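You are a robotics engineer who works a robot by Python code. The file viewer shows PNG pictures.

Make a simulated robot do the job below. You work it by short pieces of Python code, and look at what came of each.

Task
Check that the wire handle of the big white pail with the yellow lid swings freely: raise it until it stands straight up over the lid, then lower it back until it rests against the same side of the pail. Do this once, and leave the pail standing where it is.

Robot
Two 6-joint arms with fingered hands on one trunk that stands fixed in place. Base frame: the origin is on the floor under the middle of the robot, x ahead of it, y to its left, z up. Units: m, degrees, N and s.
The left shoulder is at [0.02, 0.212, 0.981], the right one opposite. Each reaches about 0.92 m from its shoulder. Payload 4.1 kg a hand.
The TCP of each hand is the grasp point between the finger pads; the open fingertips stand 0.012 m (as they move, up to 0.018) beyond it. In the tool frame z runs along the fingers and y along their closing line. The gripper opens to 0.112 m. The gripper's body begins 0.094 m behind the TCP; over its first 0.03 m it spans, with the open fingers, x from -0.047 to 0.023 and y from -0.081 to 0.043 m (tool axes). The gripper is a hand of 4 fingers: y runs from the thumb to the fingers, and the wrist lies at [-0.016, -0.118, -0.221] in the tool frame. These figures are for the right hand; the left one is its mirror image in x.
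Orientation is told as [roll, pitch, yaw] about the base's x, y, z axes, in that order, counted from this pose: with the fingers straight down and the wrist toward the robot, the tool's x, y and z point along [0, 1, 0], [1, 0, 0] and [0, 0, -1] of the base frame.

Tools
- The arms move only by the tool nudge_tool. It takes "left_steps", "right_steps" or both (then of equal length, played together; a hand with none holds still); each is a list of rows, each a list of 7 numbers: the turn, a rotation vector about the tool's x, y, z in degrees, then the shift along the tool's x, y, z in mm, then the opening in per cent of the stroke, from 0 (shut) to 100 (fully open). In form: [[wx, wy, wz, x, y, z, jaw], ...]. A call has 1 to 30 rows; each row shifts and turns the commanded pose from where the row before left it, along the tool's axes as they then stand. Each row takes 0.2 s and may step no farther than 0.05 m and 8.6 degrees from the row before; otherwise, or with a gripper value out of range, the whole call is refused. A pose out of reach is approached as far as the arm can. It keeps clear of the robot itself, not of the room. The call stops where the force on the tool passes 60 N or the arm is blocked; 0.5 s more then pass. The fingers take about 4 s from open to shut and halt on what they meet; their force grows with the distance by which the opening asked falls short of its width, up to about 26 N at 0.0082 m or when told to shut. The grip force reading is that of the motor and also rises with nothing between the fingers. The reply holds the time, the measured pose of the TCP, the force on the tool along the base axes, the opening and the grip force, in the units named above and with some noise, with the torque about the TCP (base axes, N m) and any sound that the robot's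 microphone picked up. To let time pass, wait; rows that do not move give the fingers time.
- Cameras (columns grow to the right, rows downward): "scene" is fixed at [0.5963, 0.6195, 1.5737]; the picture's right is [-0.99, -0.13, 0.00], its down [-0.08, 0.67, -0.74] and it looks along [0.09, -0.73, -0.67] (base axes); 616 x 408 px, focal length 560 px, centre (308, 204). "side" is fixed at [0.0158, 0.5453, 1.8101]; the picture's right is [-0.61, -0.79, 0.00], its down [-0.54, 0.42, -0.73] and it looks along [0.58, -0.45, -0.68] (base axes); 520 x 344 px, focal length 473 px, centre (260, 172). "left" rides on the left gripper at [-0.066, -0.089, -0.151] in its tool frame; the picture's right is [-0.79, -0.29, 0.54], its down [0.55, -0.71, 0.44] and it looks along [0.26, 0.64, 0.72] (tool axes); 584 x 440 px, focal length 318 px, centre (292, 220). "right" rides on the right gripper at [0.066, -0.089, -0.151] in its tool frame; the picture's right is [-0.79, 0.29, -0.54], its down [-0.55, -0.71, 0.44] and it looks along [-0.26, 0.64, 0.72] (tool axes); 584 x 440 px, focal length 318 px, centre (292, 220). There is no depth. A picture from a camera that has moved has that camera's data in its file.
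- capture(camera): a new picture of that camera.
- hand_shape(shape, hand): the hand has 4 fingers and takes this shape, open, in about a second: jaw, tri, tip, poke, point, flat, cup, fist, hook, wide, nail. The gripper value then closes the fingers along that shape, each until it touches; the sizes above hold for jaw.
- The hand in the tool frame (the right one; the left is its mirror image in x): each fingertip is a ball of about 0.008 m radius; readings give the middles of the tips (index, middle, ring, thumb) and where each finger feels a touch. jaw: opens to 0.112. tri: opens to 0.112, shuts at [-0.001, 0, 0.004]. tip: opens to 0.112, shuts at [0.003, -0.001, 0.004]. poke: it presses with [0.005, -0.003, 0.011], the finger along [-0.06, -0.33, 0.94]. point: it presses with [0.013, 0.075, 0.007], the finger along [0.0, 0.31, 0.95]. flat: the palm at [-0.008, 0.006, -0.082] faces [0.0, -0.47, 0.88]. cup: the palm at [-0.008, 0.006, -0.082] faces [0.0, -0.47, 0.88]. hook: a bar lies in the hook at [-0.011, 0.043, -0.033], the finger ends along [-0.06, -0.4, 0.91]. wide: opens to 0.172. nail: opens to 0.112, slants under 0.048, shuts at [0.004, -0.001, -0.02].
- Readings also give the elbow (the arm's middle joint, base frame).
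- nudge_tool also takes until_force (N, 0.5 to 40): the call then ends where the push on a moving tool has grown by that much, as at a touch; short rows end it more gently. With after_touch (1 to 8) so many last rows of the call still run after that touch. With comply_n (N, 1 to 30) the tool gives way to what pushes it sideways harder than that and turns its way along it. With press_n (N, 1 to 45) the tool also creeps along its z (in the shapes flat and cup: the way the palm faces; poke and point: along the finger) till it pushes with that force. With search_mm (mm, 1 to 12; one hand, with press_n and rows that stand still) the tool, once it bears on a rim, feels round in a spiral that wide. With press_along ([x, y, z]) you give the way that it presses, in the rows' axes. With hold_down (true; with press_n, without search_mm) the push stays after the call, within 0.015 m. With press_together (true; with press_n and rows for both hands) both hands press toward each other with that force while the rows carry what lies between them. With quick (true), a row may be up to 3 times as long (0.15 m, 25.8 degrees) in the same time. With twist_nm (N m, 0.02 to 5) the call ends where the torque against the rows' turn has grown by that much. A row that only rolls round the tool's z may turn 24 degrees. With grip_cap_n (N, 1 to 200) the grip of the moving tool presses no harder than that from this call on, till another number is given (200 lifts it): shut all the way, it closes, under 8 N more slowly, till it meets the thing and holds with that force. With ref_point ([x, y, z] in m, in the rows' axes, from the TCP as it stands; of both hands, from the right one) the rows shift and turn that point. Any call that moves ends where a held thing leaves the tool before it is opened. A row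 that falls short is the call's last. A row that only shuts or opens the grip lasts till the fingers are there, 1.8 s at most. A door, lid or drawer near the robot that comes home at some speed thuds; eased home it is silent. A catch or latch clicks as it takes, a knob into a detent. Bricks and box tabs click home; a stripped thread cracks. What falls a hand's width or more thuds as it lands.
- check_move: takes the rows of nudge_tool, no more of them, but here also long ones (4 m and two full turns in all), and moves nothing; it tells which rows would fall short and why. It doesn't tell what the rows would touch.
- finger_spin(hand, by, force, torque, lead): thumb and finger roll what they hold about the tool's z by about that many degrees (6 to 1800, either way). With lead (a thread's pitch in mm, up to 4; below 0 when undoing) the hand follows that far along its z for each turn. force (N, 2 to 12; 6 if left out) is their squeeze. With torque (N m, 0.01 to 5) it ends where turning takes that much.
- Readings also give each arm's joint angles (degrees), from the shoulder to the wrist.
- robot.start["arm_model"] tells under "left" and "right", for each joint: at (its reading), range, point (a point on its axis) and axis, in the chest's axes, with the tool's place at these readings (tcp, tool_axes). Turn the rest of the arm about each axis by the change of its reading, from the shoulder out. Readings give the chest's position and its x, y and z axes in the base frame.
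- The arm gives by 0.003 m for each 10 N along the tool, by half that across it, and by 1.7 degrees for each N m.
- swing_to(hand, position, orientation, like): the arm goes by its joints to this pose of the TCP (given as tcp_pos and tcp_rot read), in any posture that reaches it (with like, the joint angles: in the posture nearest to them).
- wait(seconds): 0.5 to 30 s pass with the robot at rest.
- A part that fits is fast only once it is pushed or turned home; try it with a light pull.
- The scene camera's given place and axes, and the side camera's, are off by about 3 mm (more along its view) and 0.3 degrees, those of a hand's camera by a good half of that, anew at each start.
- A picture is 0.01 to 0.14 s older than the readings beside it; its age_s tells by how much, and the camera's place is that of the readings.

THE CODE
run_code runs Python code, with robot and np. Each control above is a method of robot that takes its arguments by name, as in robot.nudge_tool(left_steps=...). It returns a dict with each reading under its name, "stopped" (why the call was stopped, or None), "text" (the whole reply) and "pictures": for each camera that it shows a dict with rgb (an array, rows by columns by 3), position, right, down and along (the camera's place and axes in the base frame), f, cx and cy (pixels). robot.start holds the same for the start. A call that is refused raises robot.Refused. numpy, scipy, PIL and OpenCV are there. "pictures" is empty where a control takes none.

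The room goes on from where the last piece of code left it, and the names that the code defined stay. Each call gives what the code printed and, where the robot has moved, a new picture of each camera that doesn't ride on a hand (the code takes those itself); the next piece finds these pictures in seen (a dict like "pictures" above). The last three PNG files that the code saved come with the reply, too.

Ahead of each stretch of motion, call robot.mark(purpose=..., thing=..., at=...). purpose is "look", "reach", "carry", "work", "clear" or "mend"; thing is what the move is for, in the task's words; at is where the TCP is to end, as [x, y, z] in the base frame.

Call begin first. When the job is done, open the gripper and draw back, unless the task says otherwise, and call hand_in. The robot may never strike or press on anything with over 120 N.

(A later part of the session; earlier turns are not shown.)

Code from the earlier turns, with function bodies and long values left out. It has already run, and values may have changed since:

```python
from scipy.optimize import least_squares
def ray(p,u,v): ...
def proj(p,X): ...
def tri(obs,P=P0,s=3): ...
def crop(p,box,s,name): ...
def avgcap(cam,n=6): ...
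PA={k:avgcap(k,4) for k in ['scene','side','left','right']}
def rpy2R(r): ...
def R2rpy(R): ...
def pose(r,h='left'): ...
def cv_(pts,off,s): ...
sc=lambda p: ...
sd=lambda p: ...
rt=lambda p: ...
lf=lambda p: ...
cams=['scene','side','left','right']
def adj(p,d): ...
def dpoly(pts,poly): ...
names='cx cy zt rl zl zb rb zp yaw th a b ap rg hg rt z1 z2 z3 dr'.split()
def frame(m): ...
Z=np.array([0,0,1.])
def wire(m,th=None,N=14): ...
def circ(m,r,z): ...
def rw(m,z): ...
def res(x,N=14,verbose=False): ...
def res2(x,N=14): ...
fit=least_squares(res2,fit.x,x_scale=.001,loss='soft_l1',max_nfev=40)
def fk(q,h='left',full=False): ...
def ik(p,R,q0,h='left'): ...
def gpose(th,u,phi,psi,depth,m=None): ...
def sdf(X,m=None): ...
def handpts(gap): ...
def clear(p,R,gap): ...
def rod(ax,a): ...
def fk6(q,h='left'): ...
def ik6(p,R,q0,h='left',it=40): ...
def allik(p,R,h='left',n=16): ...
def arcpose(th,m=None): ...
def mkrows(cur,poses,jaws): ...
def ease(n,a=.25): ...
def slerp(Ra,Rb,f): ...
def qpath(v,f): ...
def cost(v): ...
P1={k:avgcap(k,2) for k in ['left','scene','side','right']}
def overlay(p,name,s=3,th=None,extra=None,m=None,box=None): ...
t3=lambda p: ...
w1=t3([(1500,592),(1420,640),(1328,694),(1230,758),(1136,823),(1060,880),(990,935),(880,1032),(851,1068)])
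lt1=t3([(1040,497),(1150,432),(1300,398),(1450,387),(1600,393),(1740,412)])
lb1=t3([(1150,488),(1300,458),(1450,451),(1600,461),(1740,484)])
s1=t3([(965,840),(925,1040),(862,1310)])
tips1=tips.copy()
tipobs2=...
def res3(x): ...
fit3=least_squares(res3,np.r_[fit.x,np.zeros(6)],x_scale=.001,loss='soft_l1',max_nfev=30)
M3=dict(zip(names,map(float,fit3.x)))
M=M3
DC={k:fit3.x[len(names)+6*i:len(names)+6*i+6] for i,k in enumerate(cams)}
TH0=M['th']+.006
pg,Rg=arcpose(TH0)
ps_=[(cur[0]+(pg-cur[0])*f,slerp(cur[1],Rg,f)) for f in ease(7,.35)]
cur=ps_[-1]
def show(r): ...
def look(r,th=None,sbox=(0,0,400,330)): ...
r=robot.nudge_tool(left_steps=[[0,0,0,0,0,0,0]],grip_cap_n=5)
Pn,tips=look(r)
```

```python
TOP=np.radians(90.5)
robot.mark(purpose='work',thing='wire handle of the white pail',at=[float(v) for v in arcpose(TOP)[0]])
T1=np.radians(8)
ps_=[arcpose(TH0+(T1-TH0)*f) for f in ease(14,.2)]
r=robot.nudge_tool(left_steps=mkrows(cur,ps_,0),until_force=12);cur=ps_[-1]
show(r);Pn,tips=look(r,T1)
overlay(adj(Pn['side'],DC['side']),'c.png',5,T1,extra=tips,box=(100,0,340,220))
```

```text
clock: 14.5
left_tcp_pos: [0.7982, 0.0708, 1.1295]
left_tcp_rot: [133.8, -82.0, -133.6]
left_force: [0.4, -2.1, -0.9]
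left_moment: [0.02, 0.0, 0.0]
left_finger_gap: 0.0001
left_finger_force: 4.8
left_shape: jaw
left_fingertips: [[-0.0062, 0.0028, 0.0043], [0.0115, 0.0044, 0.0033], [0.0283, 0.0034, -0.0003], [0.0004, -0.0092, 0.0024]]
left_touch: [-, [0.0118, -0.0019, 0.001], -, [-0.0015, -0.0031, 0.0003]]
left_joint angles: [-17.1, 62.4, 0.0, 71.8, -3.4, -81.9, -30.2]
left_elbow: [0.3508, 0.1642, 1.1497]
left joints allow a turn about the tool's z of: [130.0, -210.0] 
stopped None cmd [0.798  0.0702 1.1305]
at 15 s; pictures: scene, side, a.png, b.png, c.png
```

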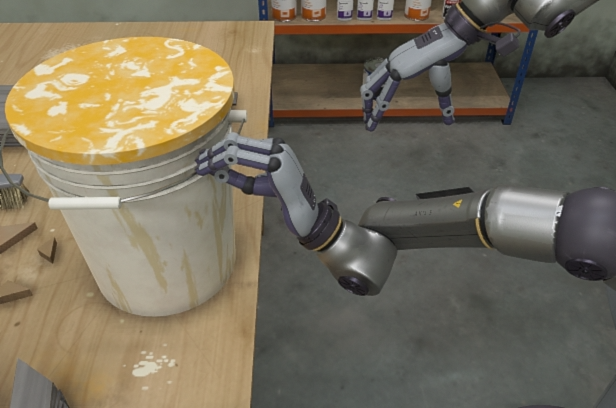

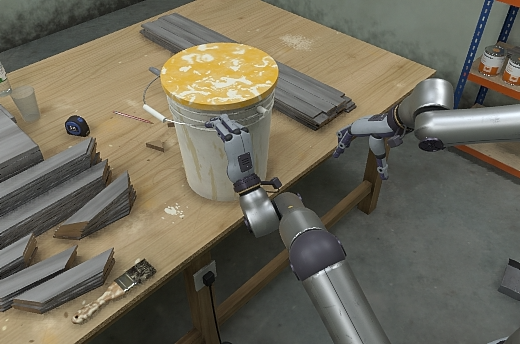

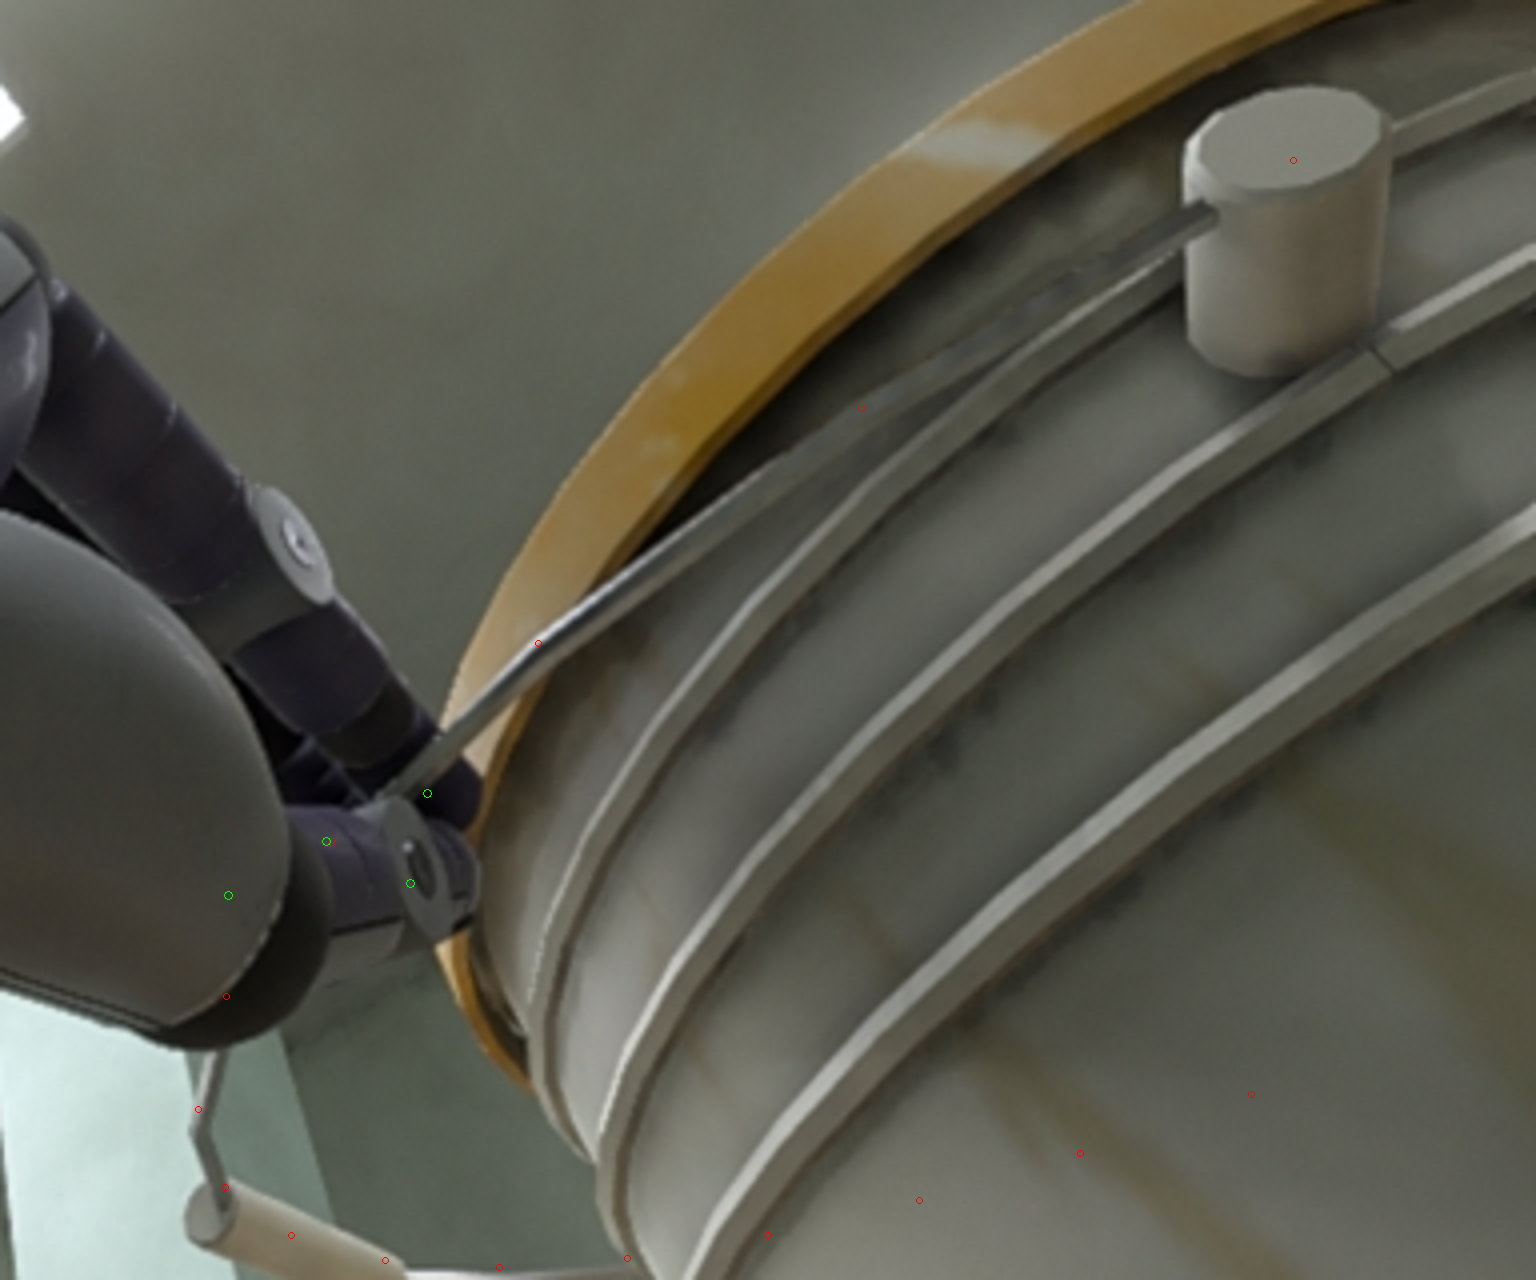

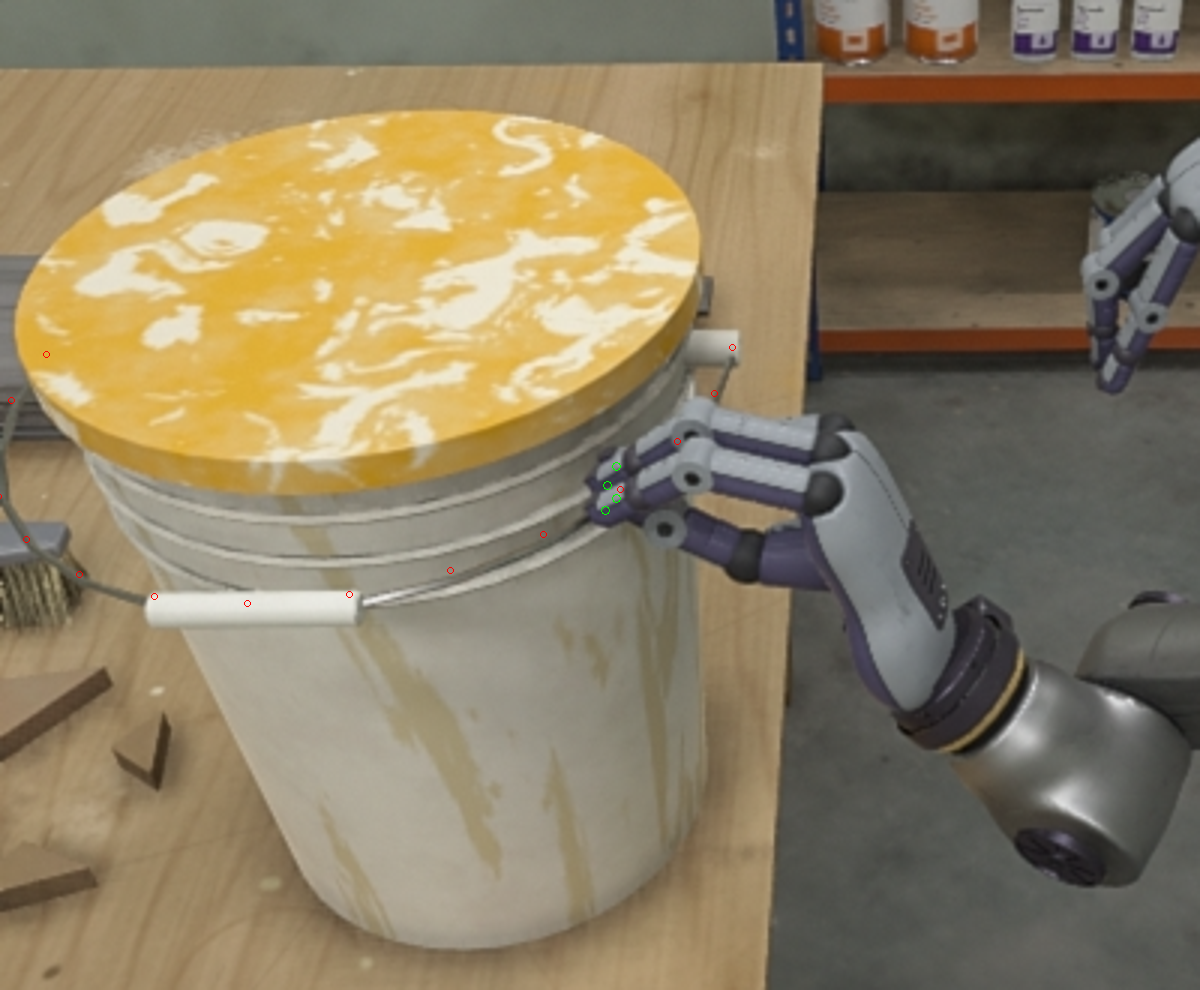

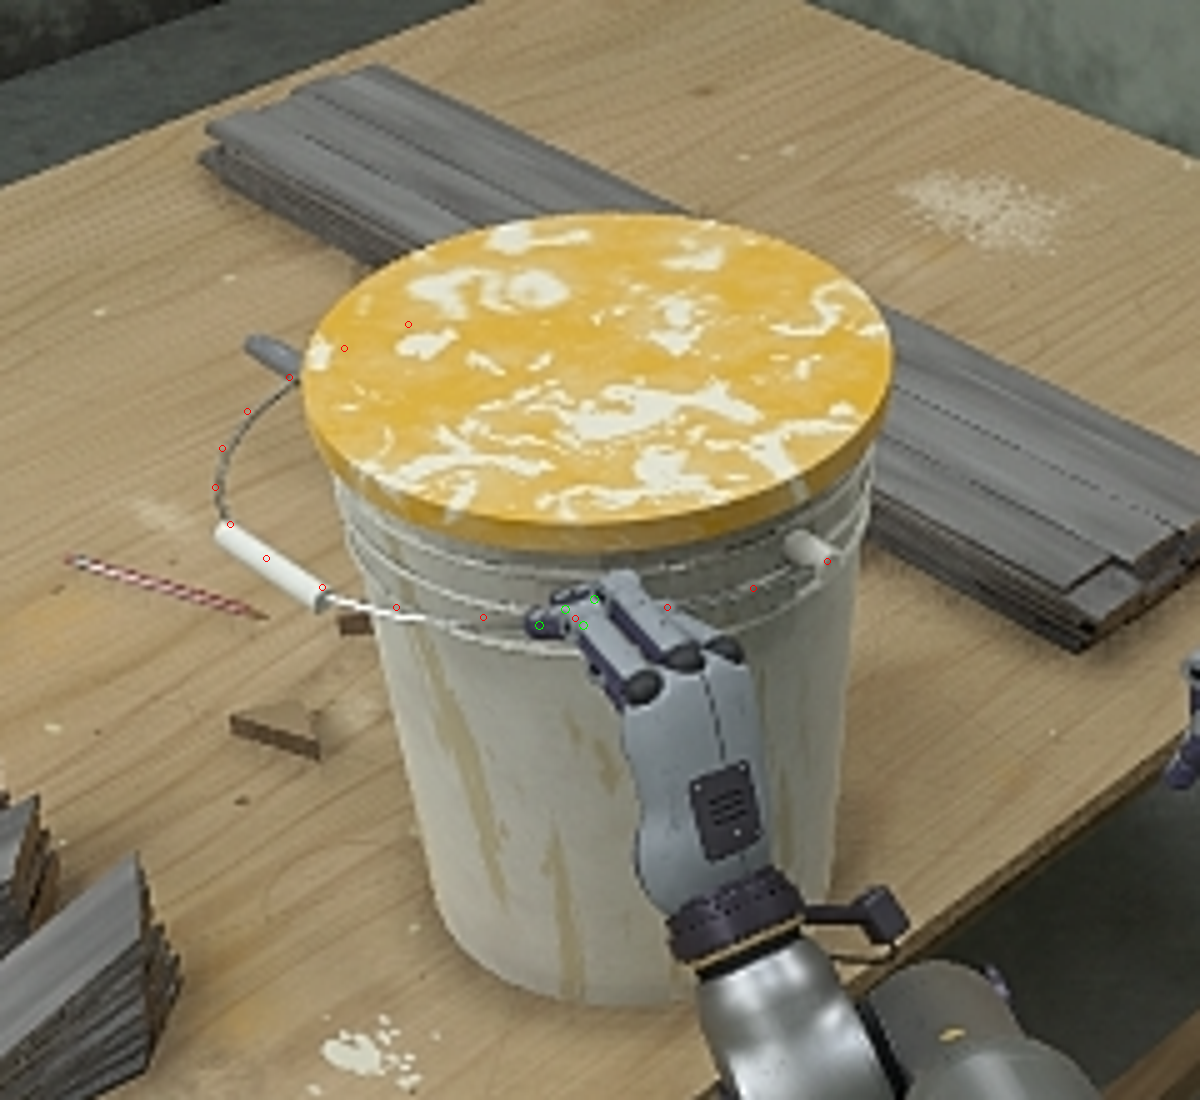

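```python
TOP=np.radians(91)
robot.mark(purpose='work',thing='wire handle of the white pail',at=[float(v) for v in arcpose(TOP)[0]])
ps_=[arcpose(T1+(TOP-T1)*f) for f in ease(22,.15)]
r=robot.nudge_tool(left_steps=mkrows(cur,ps_,0),until_force=12);cur=ps_[-1]
show(r);Pn,tips=look(r,np.pi/2)
overlay(adj(Pn['side'],DC['side']),'c.png',5,np.pi/2,extra=tips,box=(100,0,340,220))
```

```text
clock: 22.6
left_tcp_pos: [0.8163, -0.0566, 1.2407]
left_tcp_rot: [90.8, -7.1, -98.2]
left_force: [1.3, 0.7, -1.1]
left_moment: [0.01, 0.02, 0.0]
left_finger_gap: 0.0001
left_finger_force: 5.1
left_shape: jaw
left_fingertips: [[-0.0062, 0.0028, 0.0043], [0.011, 0.005, 0.0047], [0.0283, 0.0034, -0.0003], [0.0004, -0.0075, 0.0027]]
left_touch: [-, [0.0129, -0.0013, 0.0019], -, -]
left_joint angles: [-19.5, 56.7, 0.0, 47.2, -82.0, -24.7, -22.2]
left_elbow: [0.3325, 0.1688, 1.1825]
left joints allow a turn about the tool's z of: [0.0, -100.0] 
stopped None cmd [ 0.8163 -0.0586  1.2408]
at 23 s; pictures: scene, side, a.png, b.png, c.png
```

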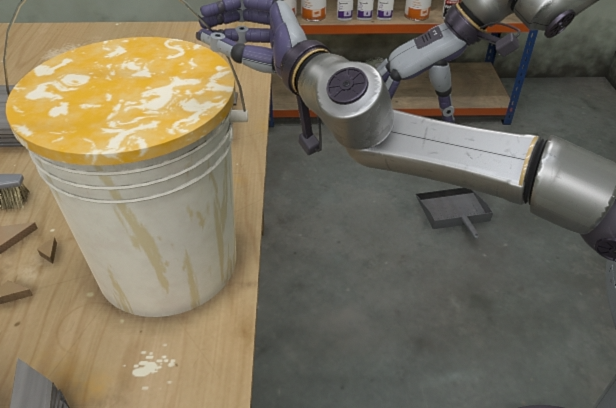

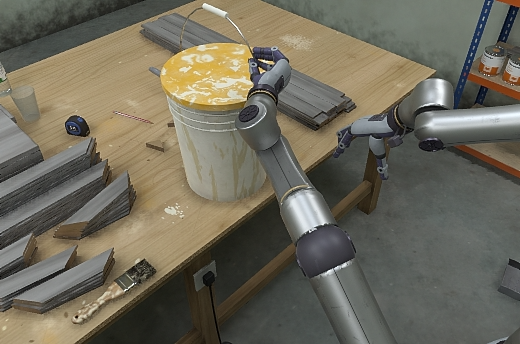

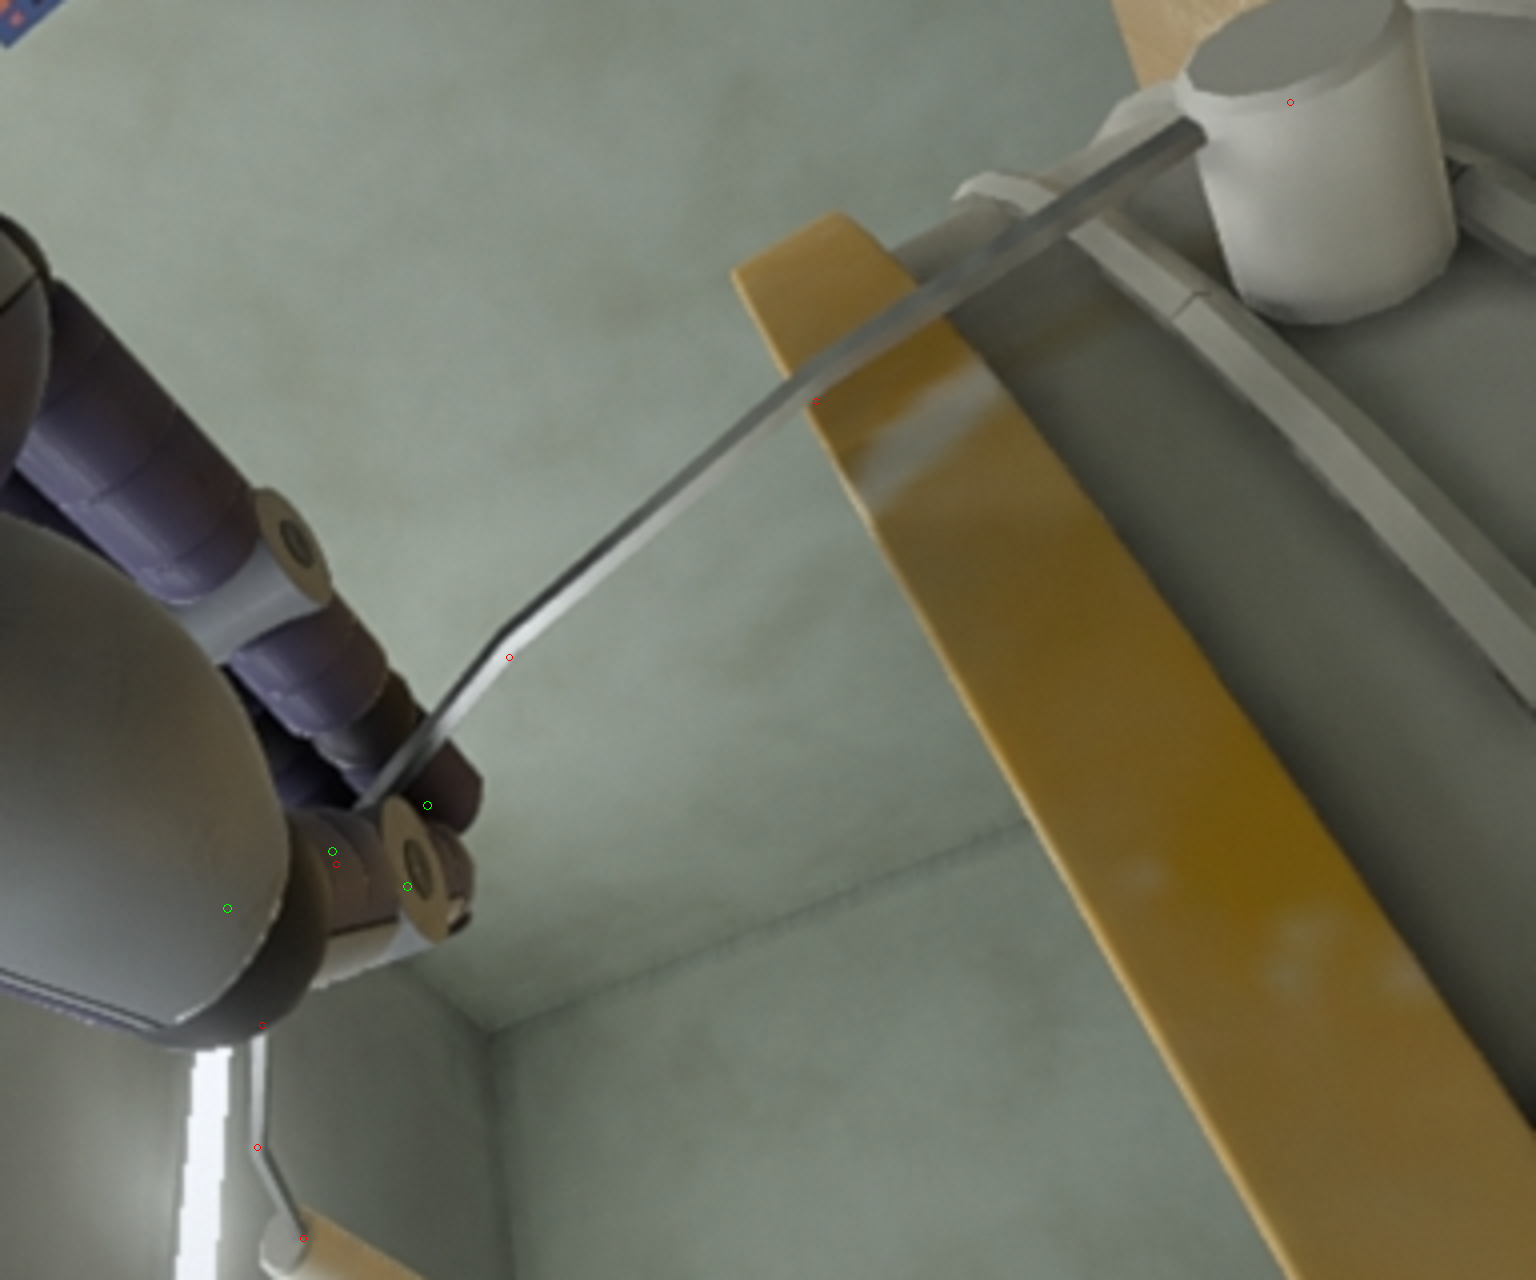

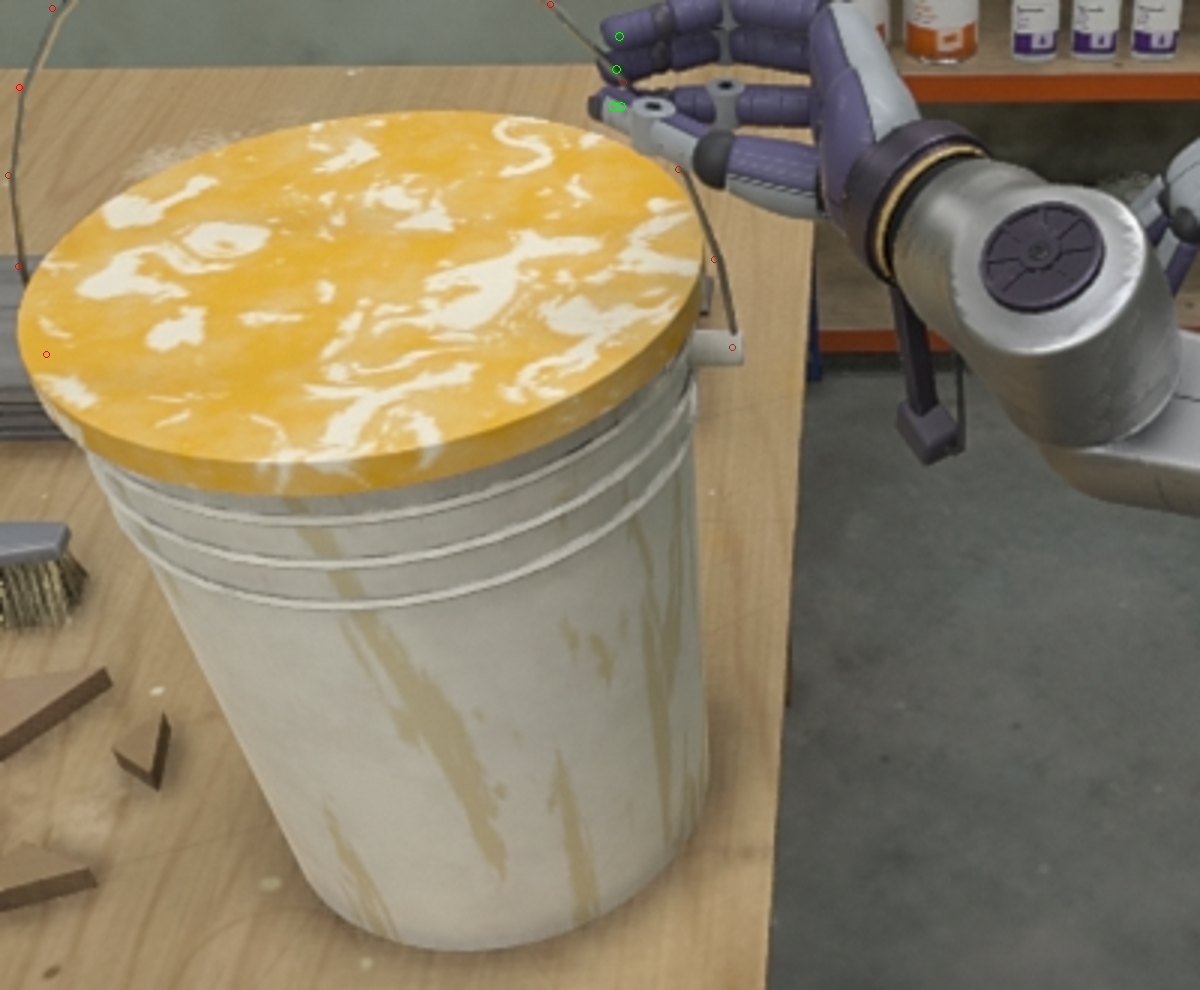

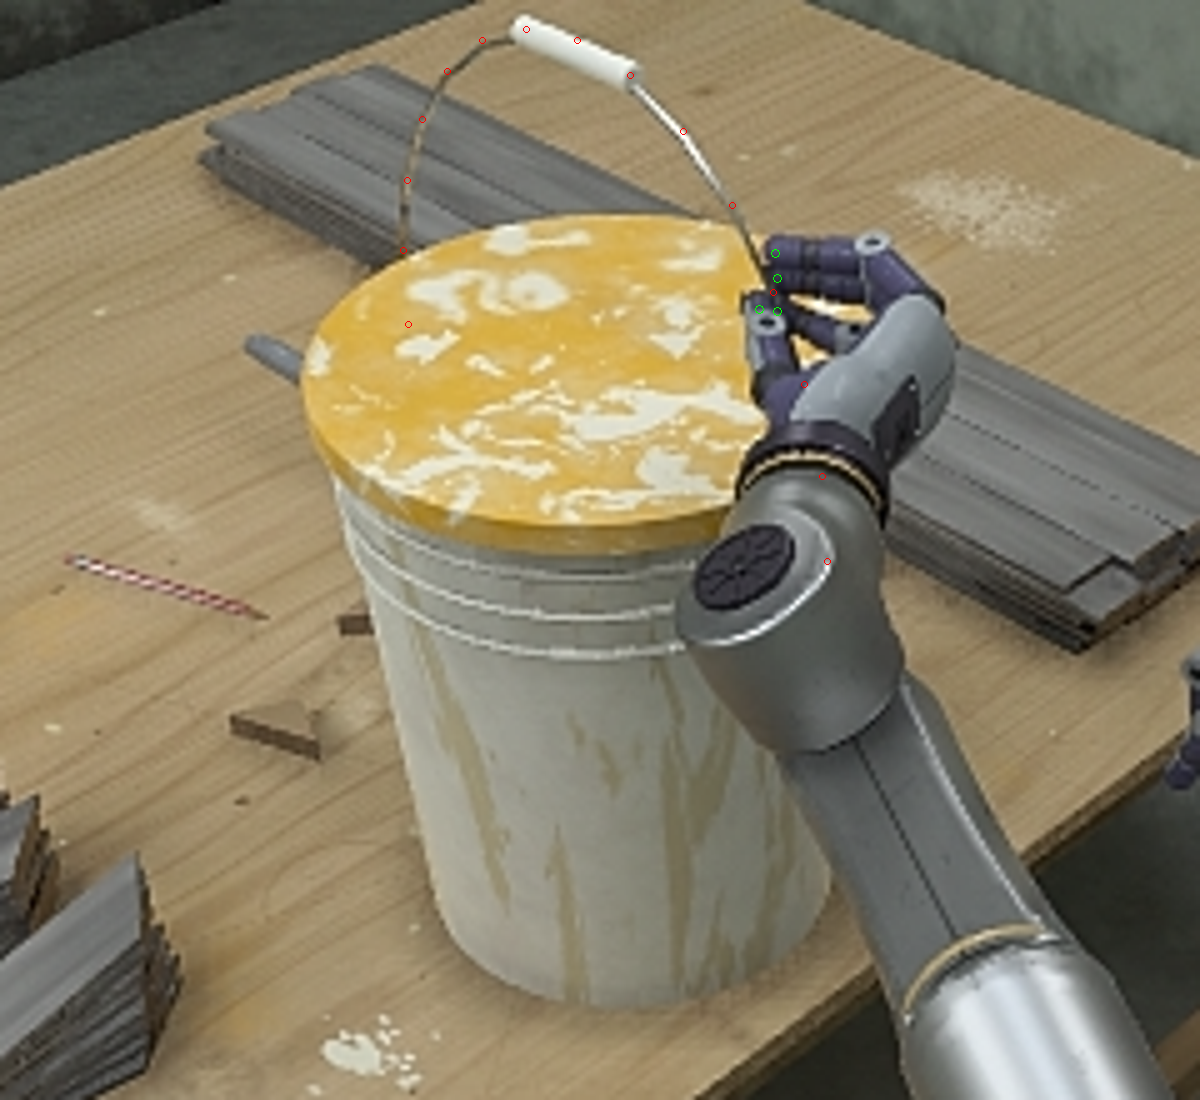

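```python
from scipy.ndimage import map_coordinates,gaussian_filter
def lidshift(pn,k='scene'):
    p=adj(PA[k],DC[k]);g=np.mgrid[-.14:.14:.002,-.14:.14:.002].reshape(2,-1).T;g=g[np.linalg.norm(g,axis=1)<.125]
    def samp(img,d):
        c,s=np.cos(d[2]),np.sin(d[2]);xy=g@np.array([[c,s],[-s,c]])+[M['cx']+d[0],M['cy']+d[1]]
        uv=proj(p,np.c_[xy,np.full(len(xy),M['zt'])])-.5;v=map_coordinates(img,uv.T[::-1],order=1);return (v-v.mean())/v.std()
    A=gaussian_filter(PA[k]['rgb'][...,2].astype(float),1);B=gaussian_filter(pn['rgb'][...,2].astype(float),1);a=samp(A,[0,0,0])
    return least_squares(lambda d:samp(B,d)-a,[1e-4,1e-4,1e-4],x_scale=[.001,.001,.01]).x
d=lidshift(Pn['scene']);print(d[:2]*1000,np.degrees(d[2]))
M4=dict(M);M4['cx']+=d[0];M4['cy']+=d[1];M4['yaw']+=d[2]
obs=cv_([(405,215),(411,155),(431,100),(465,55),(500,39),(655,105),(700,160),(745,230)],(100,0),5)
print('angle',np.degrees(least_squares(lambda t:dpoly(obs,proj(adj(PA['side'],DC['side']),wire(M4,t[0]))),[1.57]).x))
p_,R_=cur;print((wire(M4,np.pi/2)[2:5]-p_)@R_)
Mh={k:M[k]+.5*(M4[k]-M[k]) for k in M}
def clear4(p,R,gap):
    H=handpts(gap);return (sdf(p+H[:,:3]@R.T,M4)-H[:,3]).min()
print([round(1000*clear4(*arcpose(t,Mh),0)) for t in np.linspace(TOP,TH0,30)],clear4(*arcpose(TH0,Mh),.022))
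```

```text
[-2.9173  1.5895] 0.5448576063527375
angle [89.6168]
[[-0.033  -0.0014 -0.0231]
 [ 0.0087 -0.0022 -0.0034]
 [ 0.0437 -0.0058  0.0224]]
[60, 57, 54, 50, 46, 43, 39, 34, 29, 25, 20, 16, 10, 6, 6, 5, 7, 9, 13, 17, 19, 19, 18, 18, 15, 14, 16, 14, 10, 7] 0.005331830921791217
at 23 s; pictures: none, as the robot has not moved
```

```python
TE=M['th']+np.radians(.9)
def mb(f): return {k:M[k]+.6*min(1,f*2.5)*(M4[k]-M[k]) for k in M}
ps_=[arcpose(TOP+(TE-TOP)*f,mb(f)) for f in ease(30,.12)]
rows=mkrows(cur,ps_,0);ck=robot.check_move(left_steps=rows)['text'];print(ck)
assert 'every row is in reach' in ck
robot.mark(purpose='work',thing='wire handle of the white pail',at=[float(v) for v in ps_[-1][0]])
r=robot.nudge_tool(left_steps=rows,until_force=10);cur=ps_[-1]
show(r);Pn,tips=look(r)
overlay(adj(Pn['side'],DC['side']),'c.png',5,extra=tips,box=(100,0,340,220))
d=lidshift(Pn['scene']);print(d[:2]*1000,np.degrees(d[2]))
```

```text
every row is in reach
left fingertips at the last pose, as now bent (base frame): [[0.805, 0.032, 1.028], [0.808, 0.046, 1.019], [0.804, 0.059, 1.006], [0.803, 0.03, 1.015]]
clock: 35.4
left_tcp_pos: [0.8025, 0.0341, 1.0229]
left_tcp_rot: [-90.3, -49.6, 82.4]
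left_force: [-0.2, -0.4, -0.3]
left_moment: [0.09, 0.0, 0.05]
left_finger_gap: 0.0001
left_finger_force: 5.2
left_shape: jaw
left_fingertips: [[-0.0059, 0.0018, 0.0041], [0.0113, 0.0024, 0.0033], [0.0295, 0.0047, -0.0003], [0.0012, -0.0089, 0.0039]]
left_touch: [-, -, [0.0281, -0.0015, 0.0023], -]
left_joint angles: [-23.3, 75.4, 0.0, 58.2, 25.7, -80.4, 2.6]
left_elbow: [0.3556, 0.0948, 1.0891]
left joints allow a turn about the tool's z of: [360.0, -150.0] 
stopped None cmd [0.8008 0.0348 1.0223]
[-4.0728  2.0807] 1.0977348556103999
at 35 s; pictures: scene, side, a.png, b.png, c.png
```

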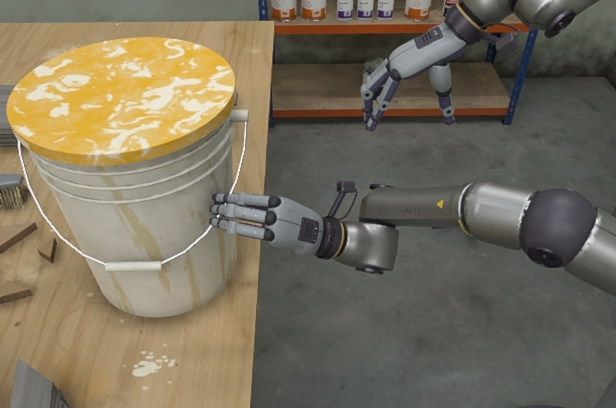

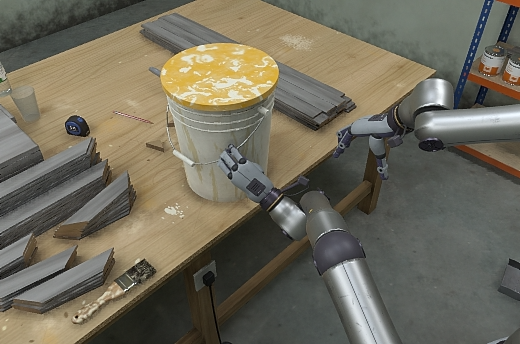

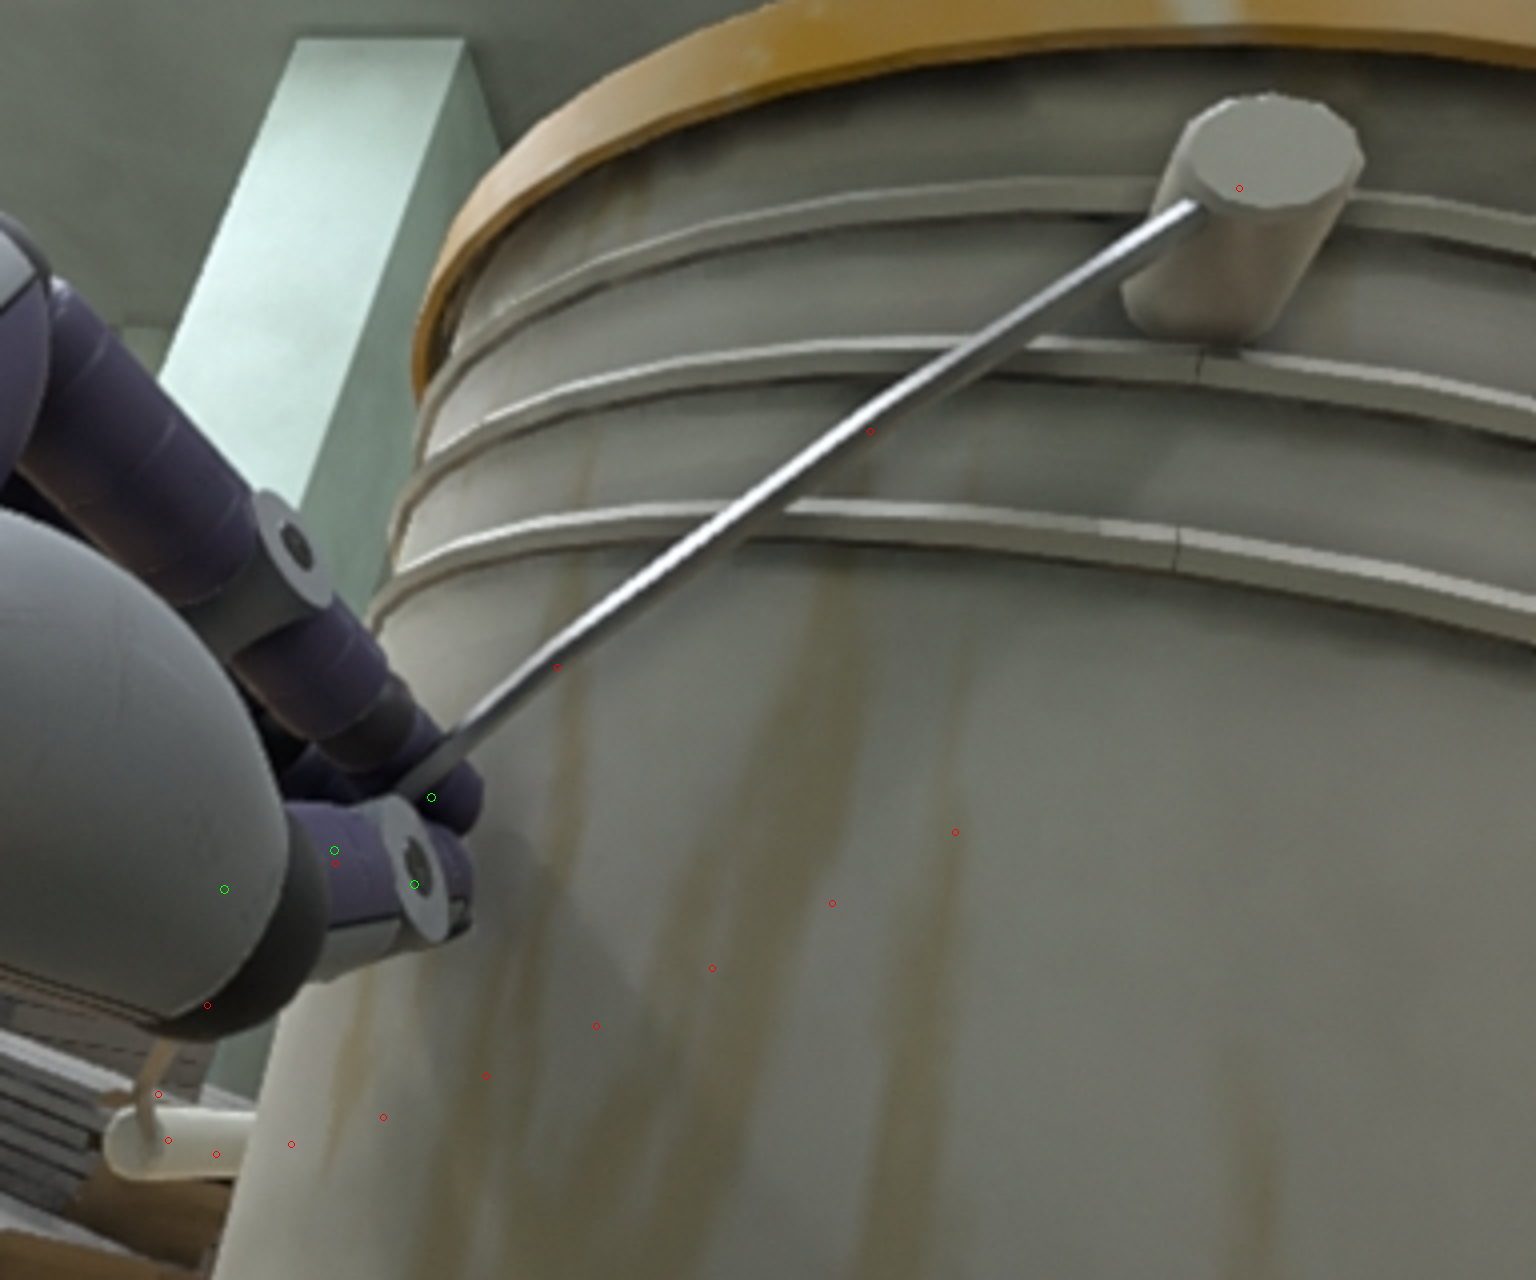

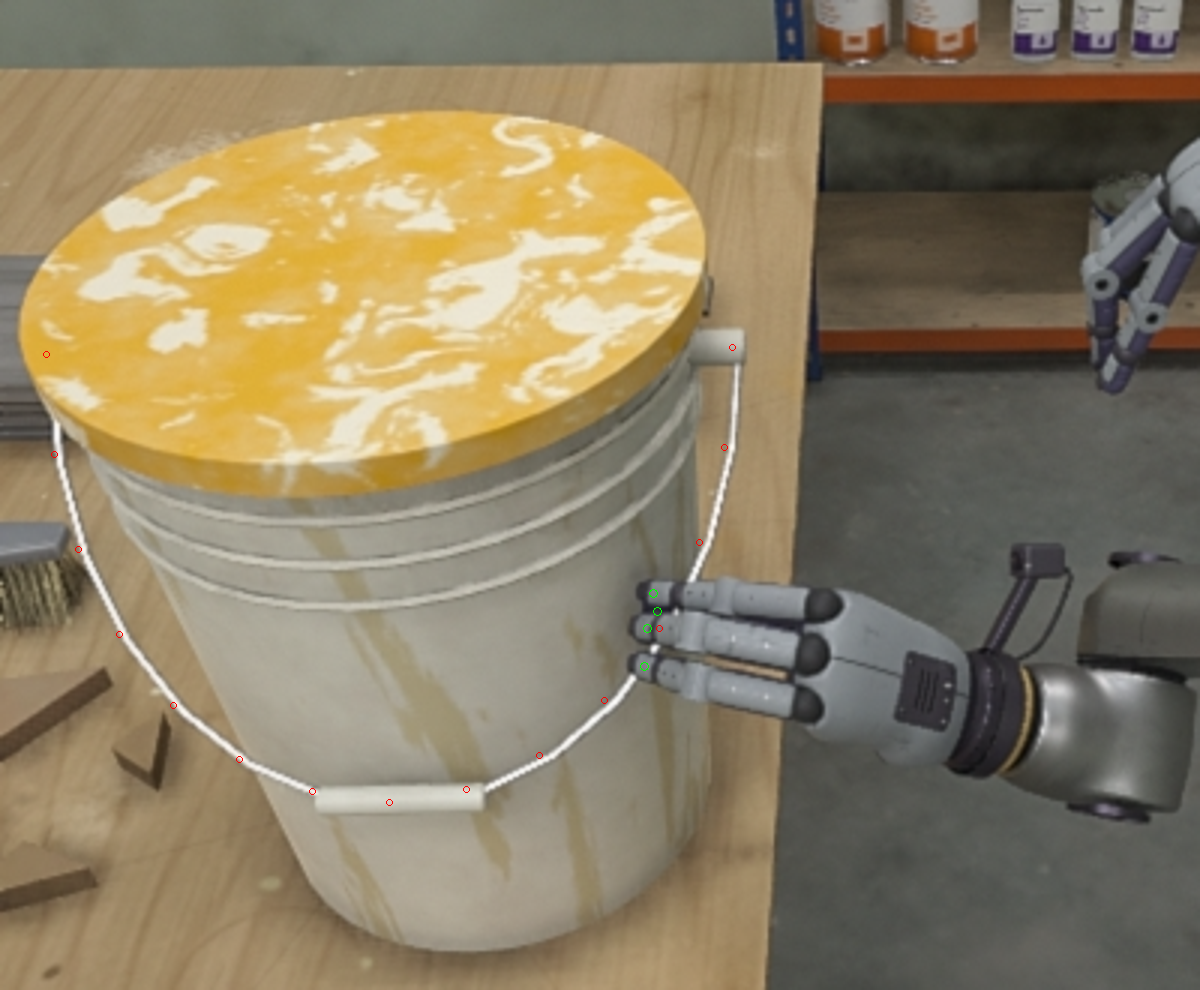

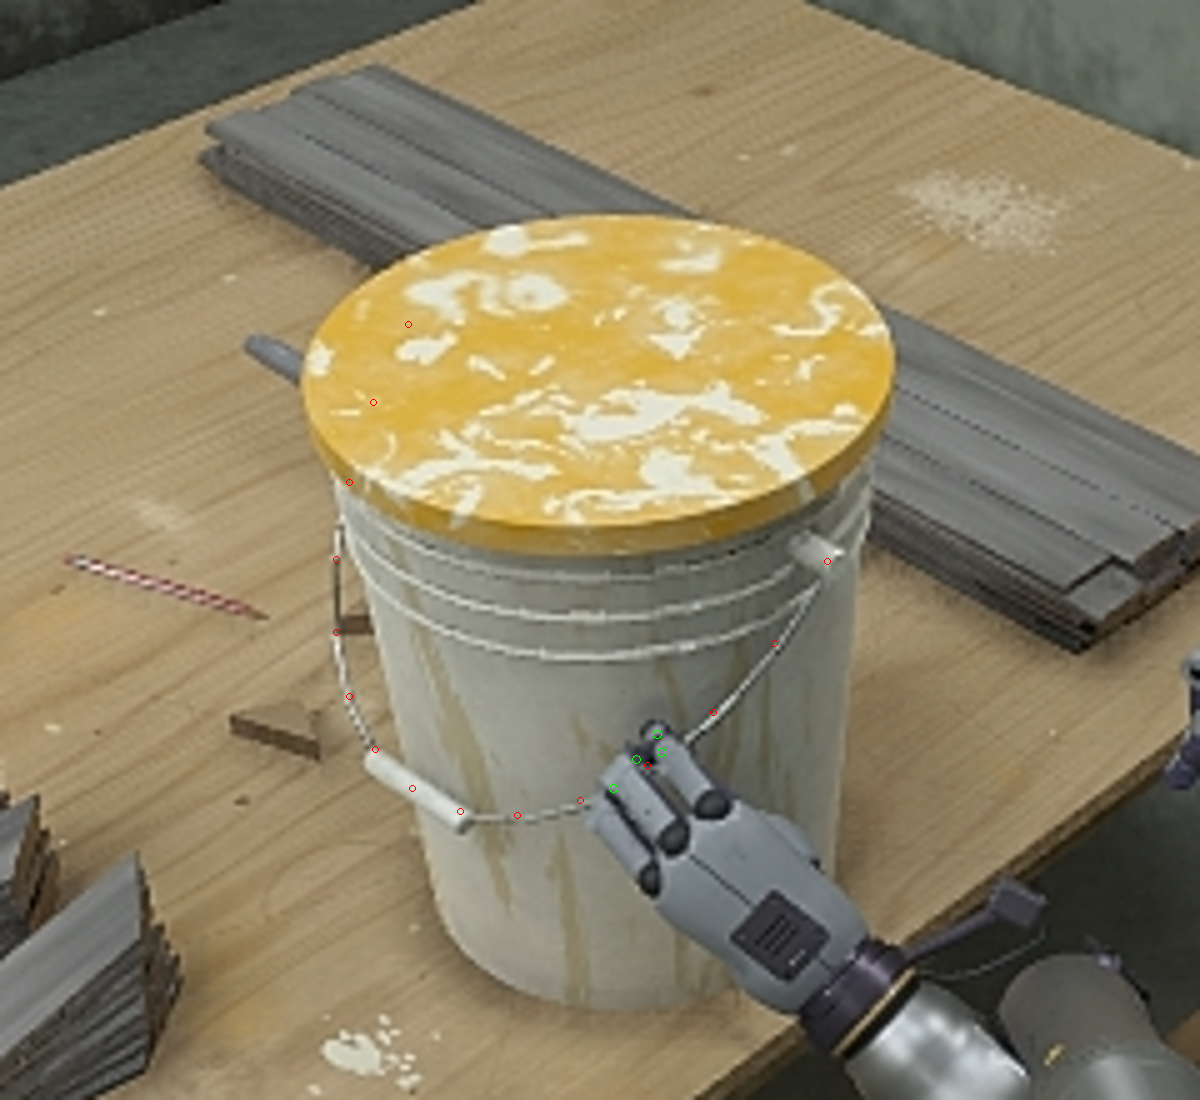

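```python
p0_,Rc=cur;c1=p0_-.10*Rc[:,2];pe=np.array([.66,.13,1.03])
ps_=[((1-f)**2*p0_+2*f*(1-f)*c1+f*f*pe,Rc) for f in ease(12,.35)]
rows=[[0,0,0,0,0,0,20]]+mkrows(cur,ps_,[20,20,20,20,25,30,35,40,45,50,55,60])
ck=robot.check_move(left_steps=rows)['text'];print(ck)
assert 'every row is in reach' in ck
robot.mark(purpose='clear',thing='wire handle of the white pail',at=[float(v) for v in pe])
r=robot.nudge_tool(left_steps=rows);cur=ps_[-1];show(r)
Pn={k:avgcap(k,1) for k in ['scene','side','left']}
d=lidshift(Pn['scene']);print(d[:2]*1000,np.degrees(d[2]))
M5=dict(M);M5['cx']+=d[0];M5['cy']+=d[1];M5['yaw']+=d[2]
overlay(adj(Pn['scene'],DC['scene']),'b.png',3,m=M5,box=(0,0,400,330))
overlay(adj(Pn['left'],DC['left']),'a.png',2,m=M5)
```

```text
every row is in reach
left fingertips at the last pose, as now bent (base frame): [[0.664, 0.126, 1.035], [0.665, 0.14, 1.025], [0.664, 0.155, 1.015], [0.663, 0.125, 1.022]]
clock: 39.5
left_tcp_pos: [0.6605, 0.1315, 1.031]
left_tcp_rot: [-90.2, -49.5, 82.2]
left_force: [0.1, -0.6, -0.6]
left_moment: [-0.03, 0.01, -0.02]
left_finger_gap: 0.0646
left_finger_force: 0.1
left_shape: jaw
left_fingertips: [[-0.0094, 0.0412, 0.0041], [0.0106, 0.0411, 0.004], [0.0315, 0.0413, 0.0009], [-0.0001, -0.0423, 0.0034]]
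left_joint angles: [-20.2, 55.9, 0.0, 107.7, 23.8, -107.0, 16.7]
left_elbow: [0.3297, 0.1675, 1.1892]
left joints allow a turn about the tool's z of: [180.0, -150.0] 
stopped None cmd [0.66 0.13 1.03]
[-4.0729  2.0784] 1.0973879611944586
at 39 s; pictures: scene, side, b.png, a.png
```

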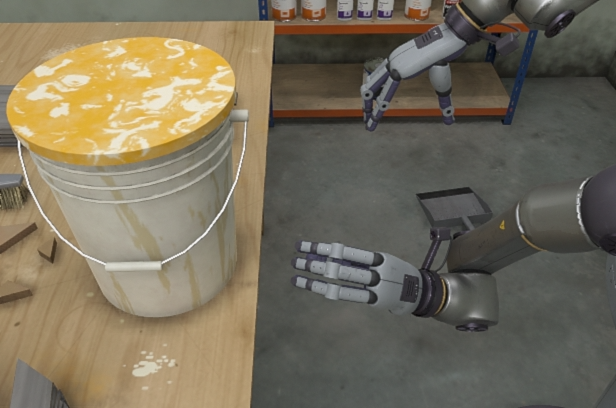

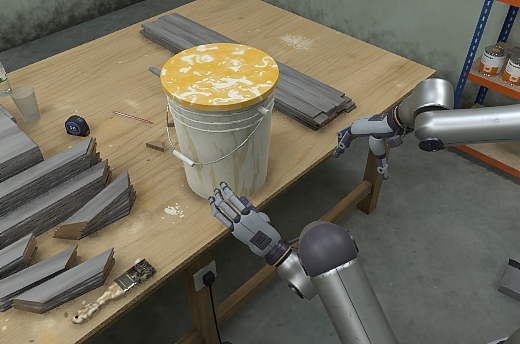

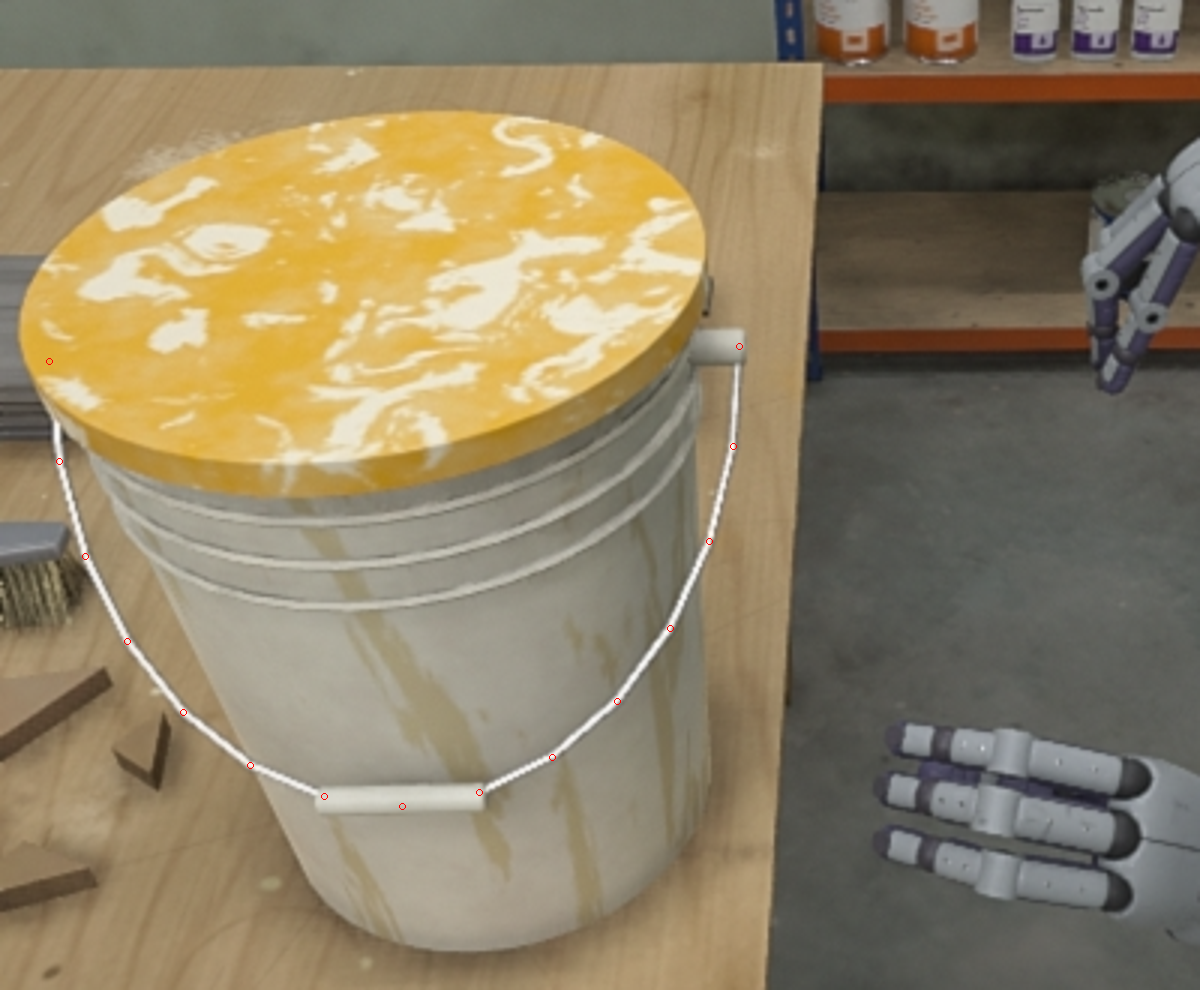

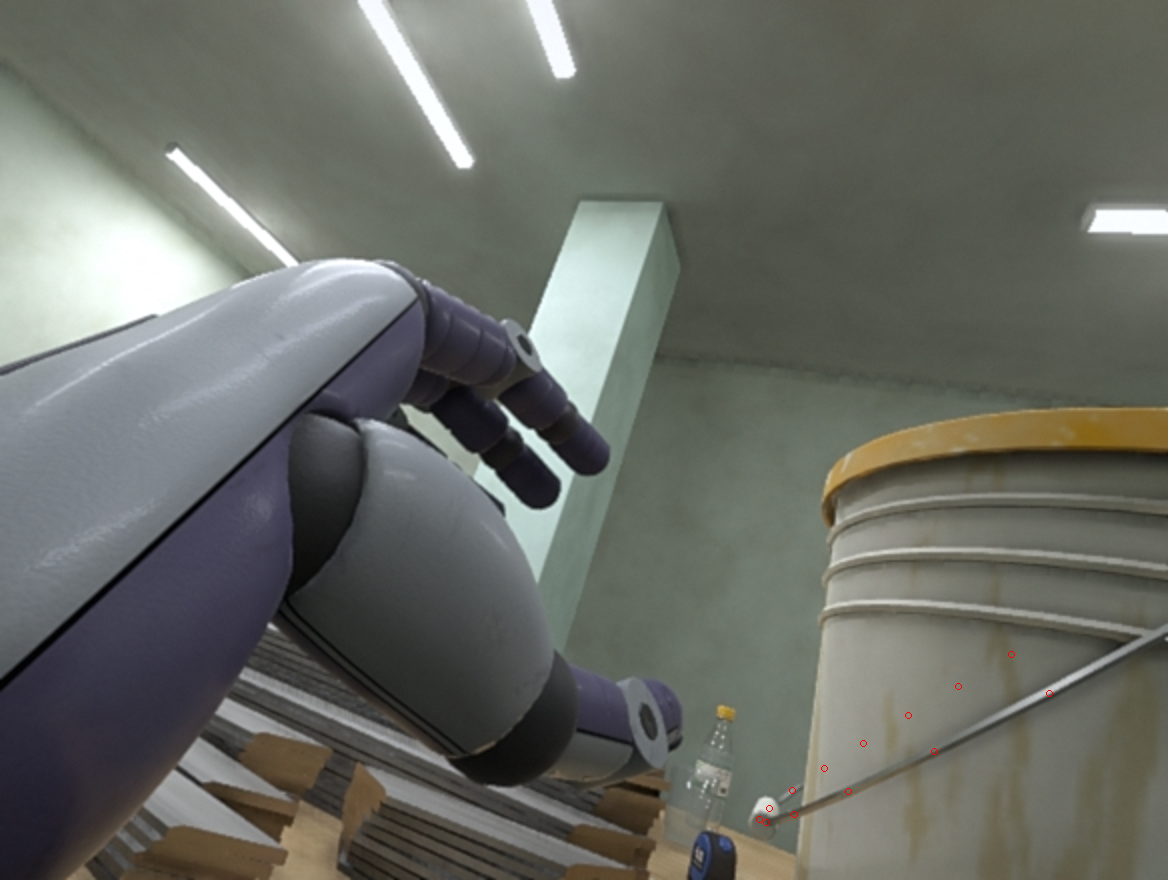

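Request:
hand_in()

```text
Handed in.
```

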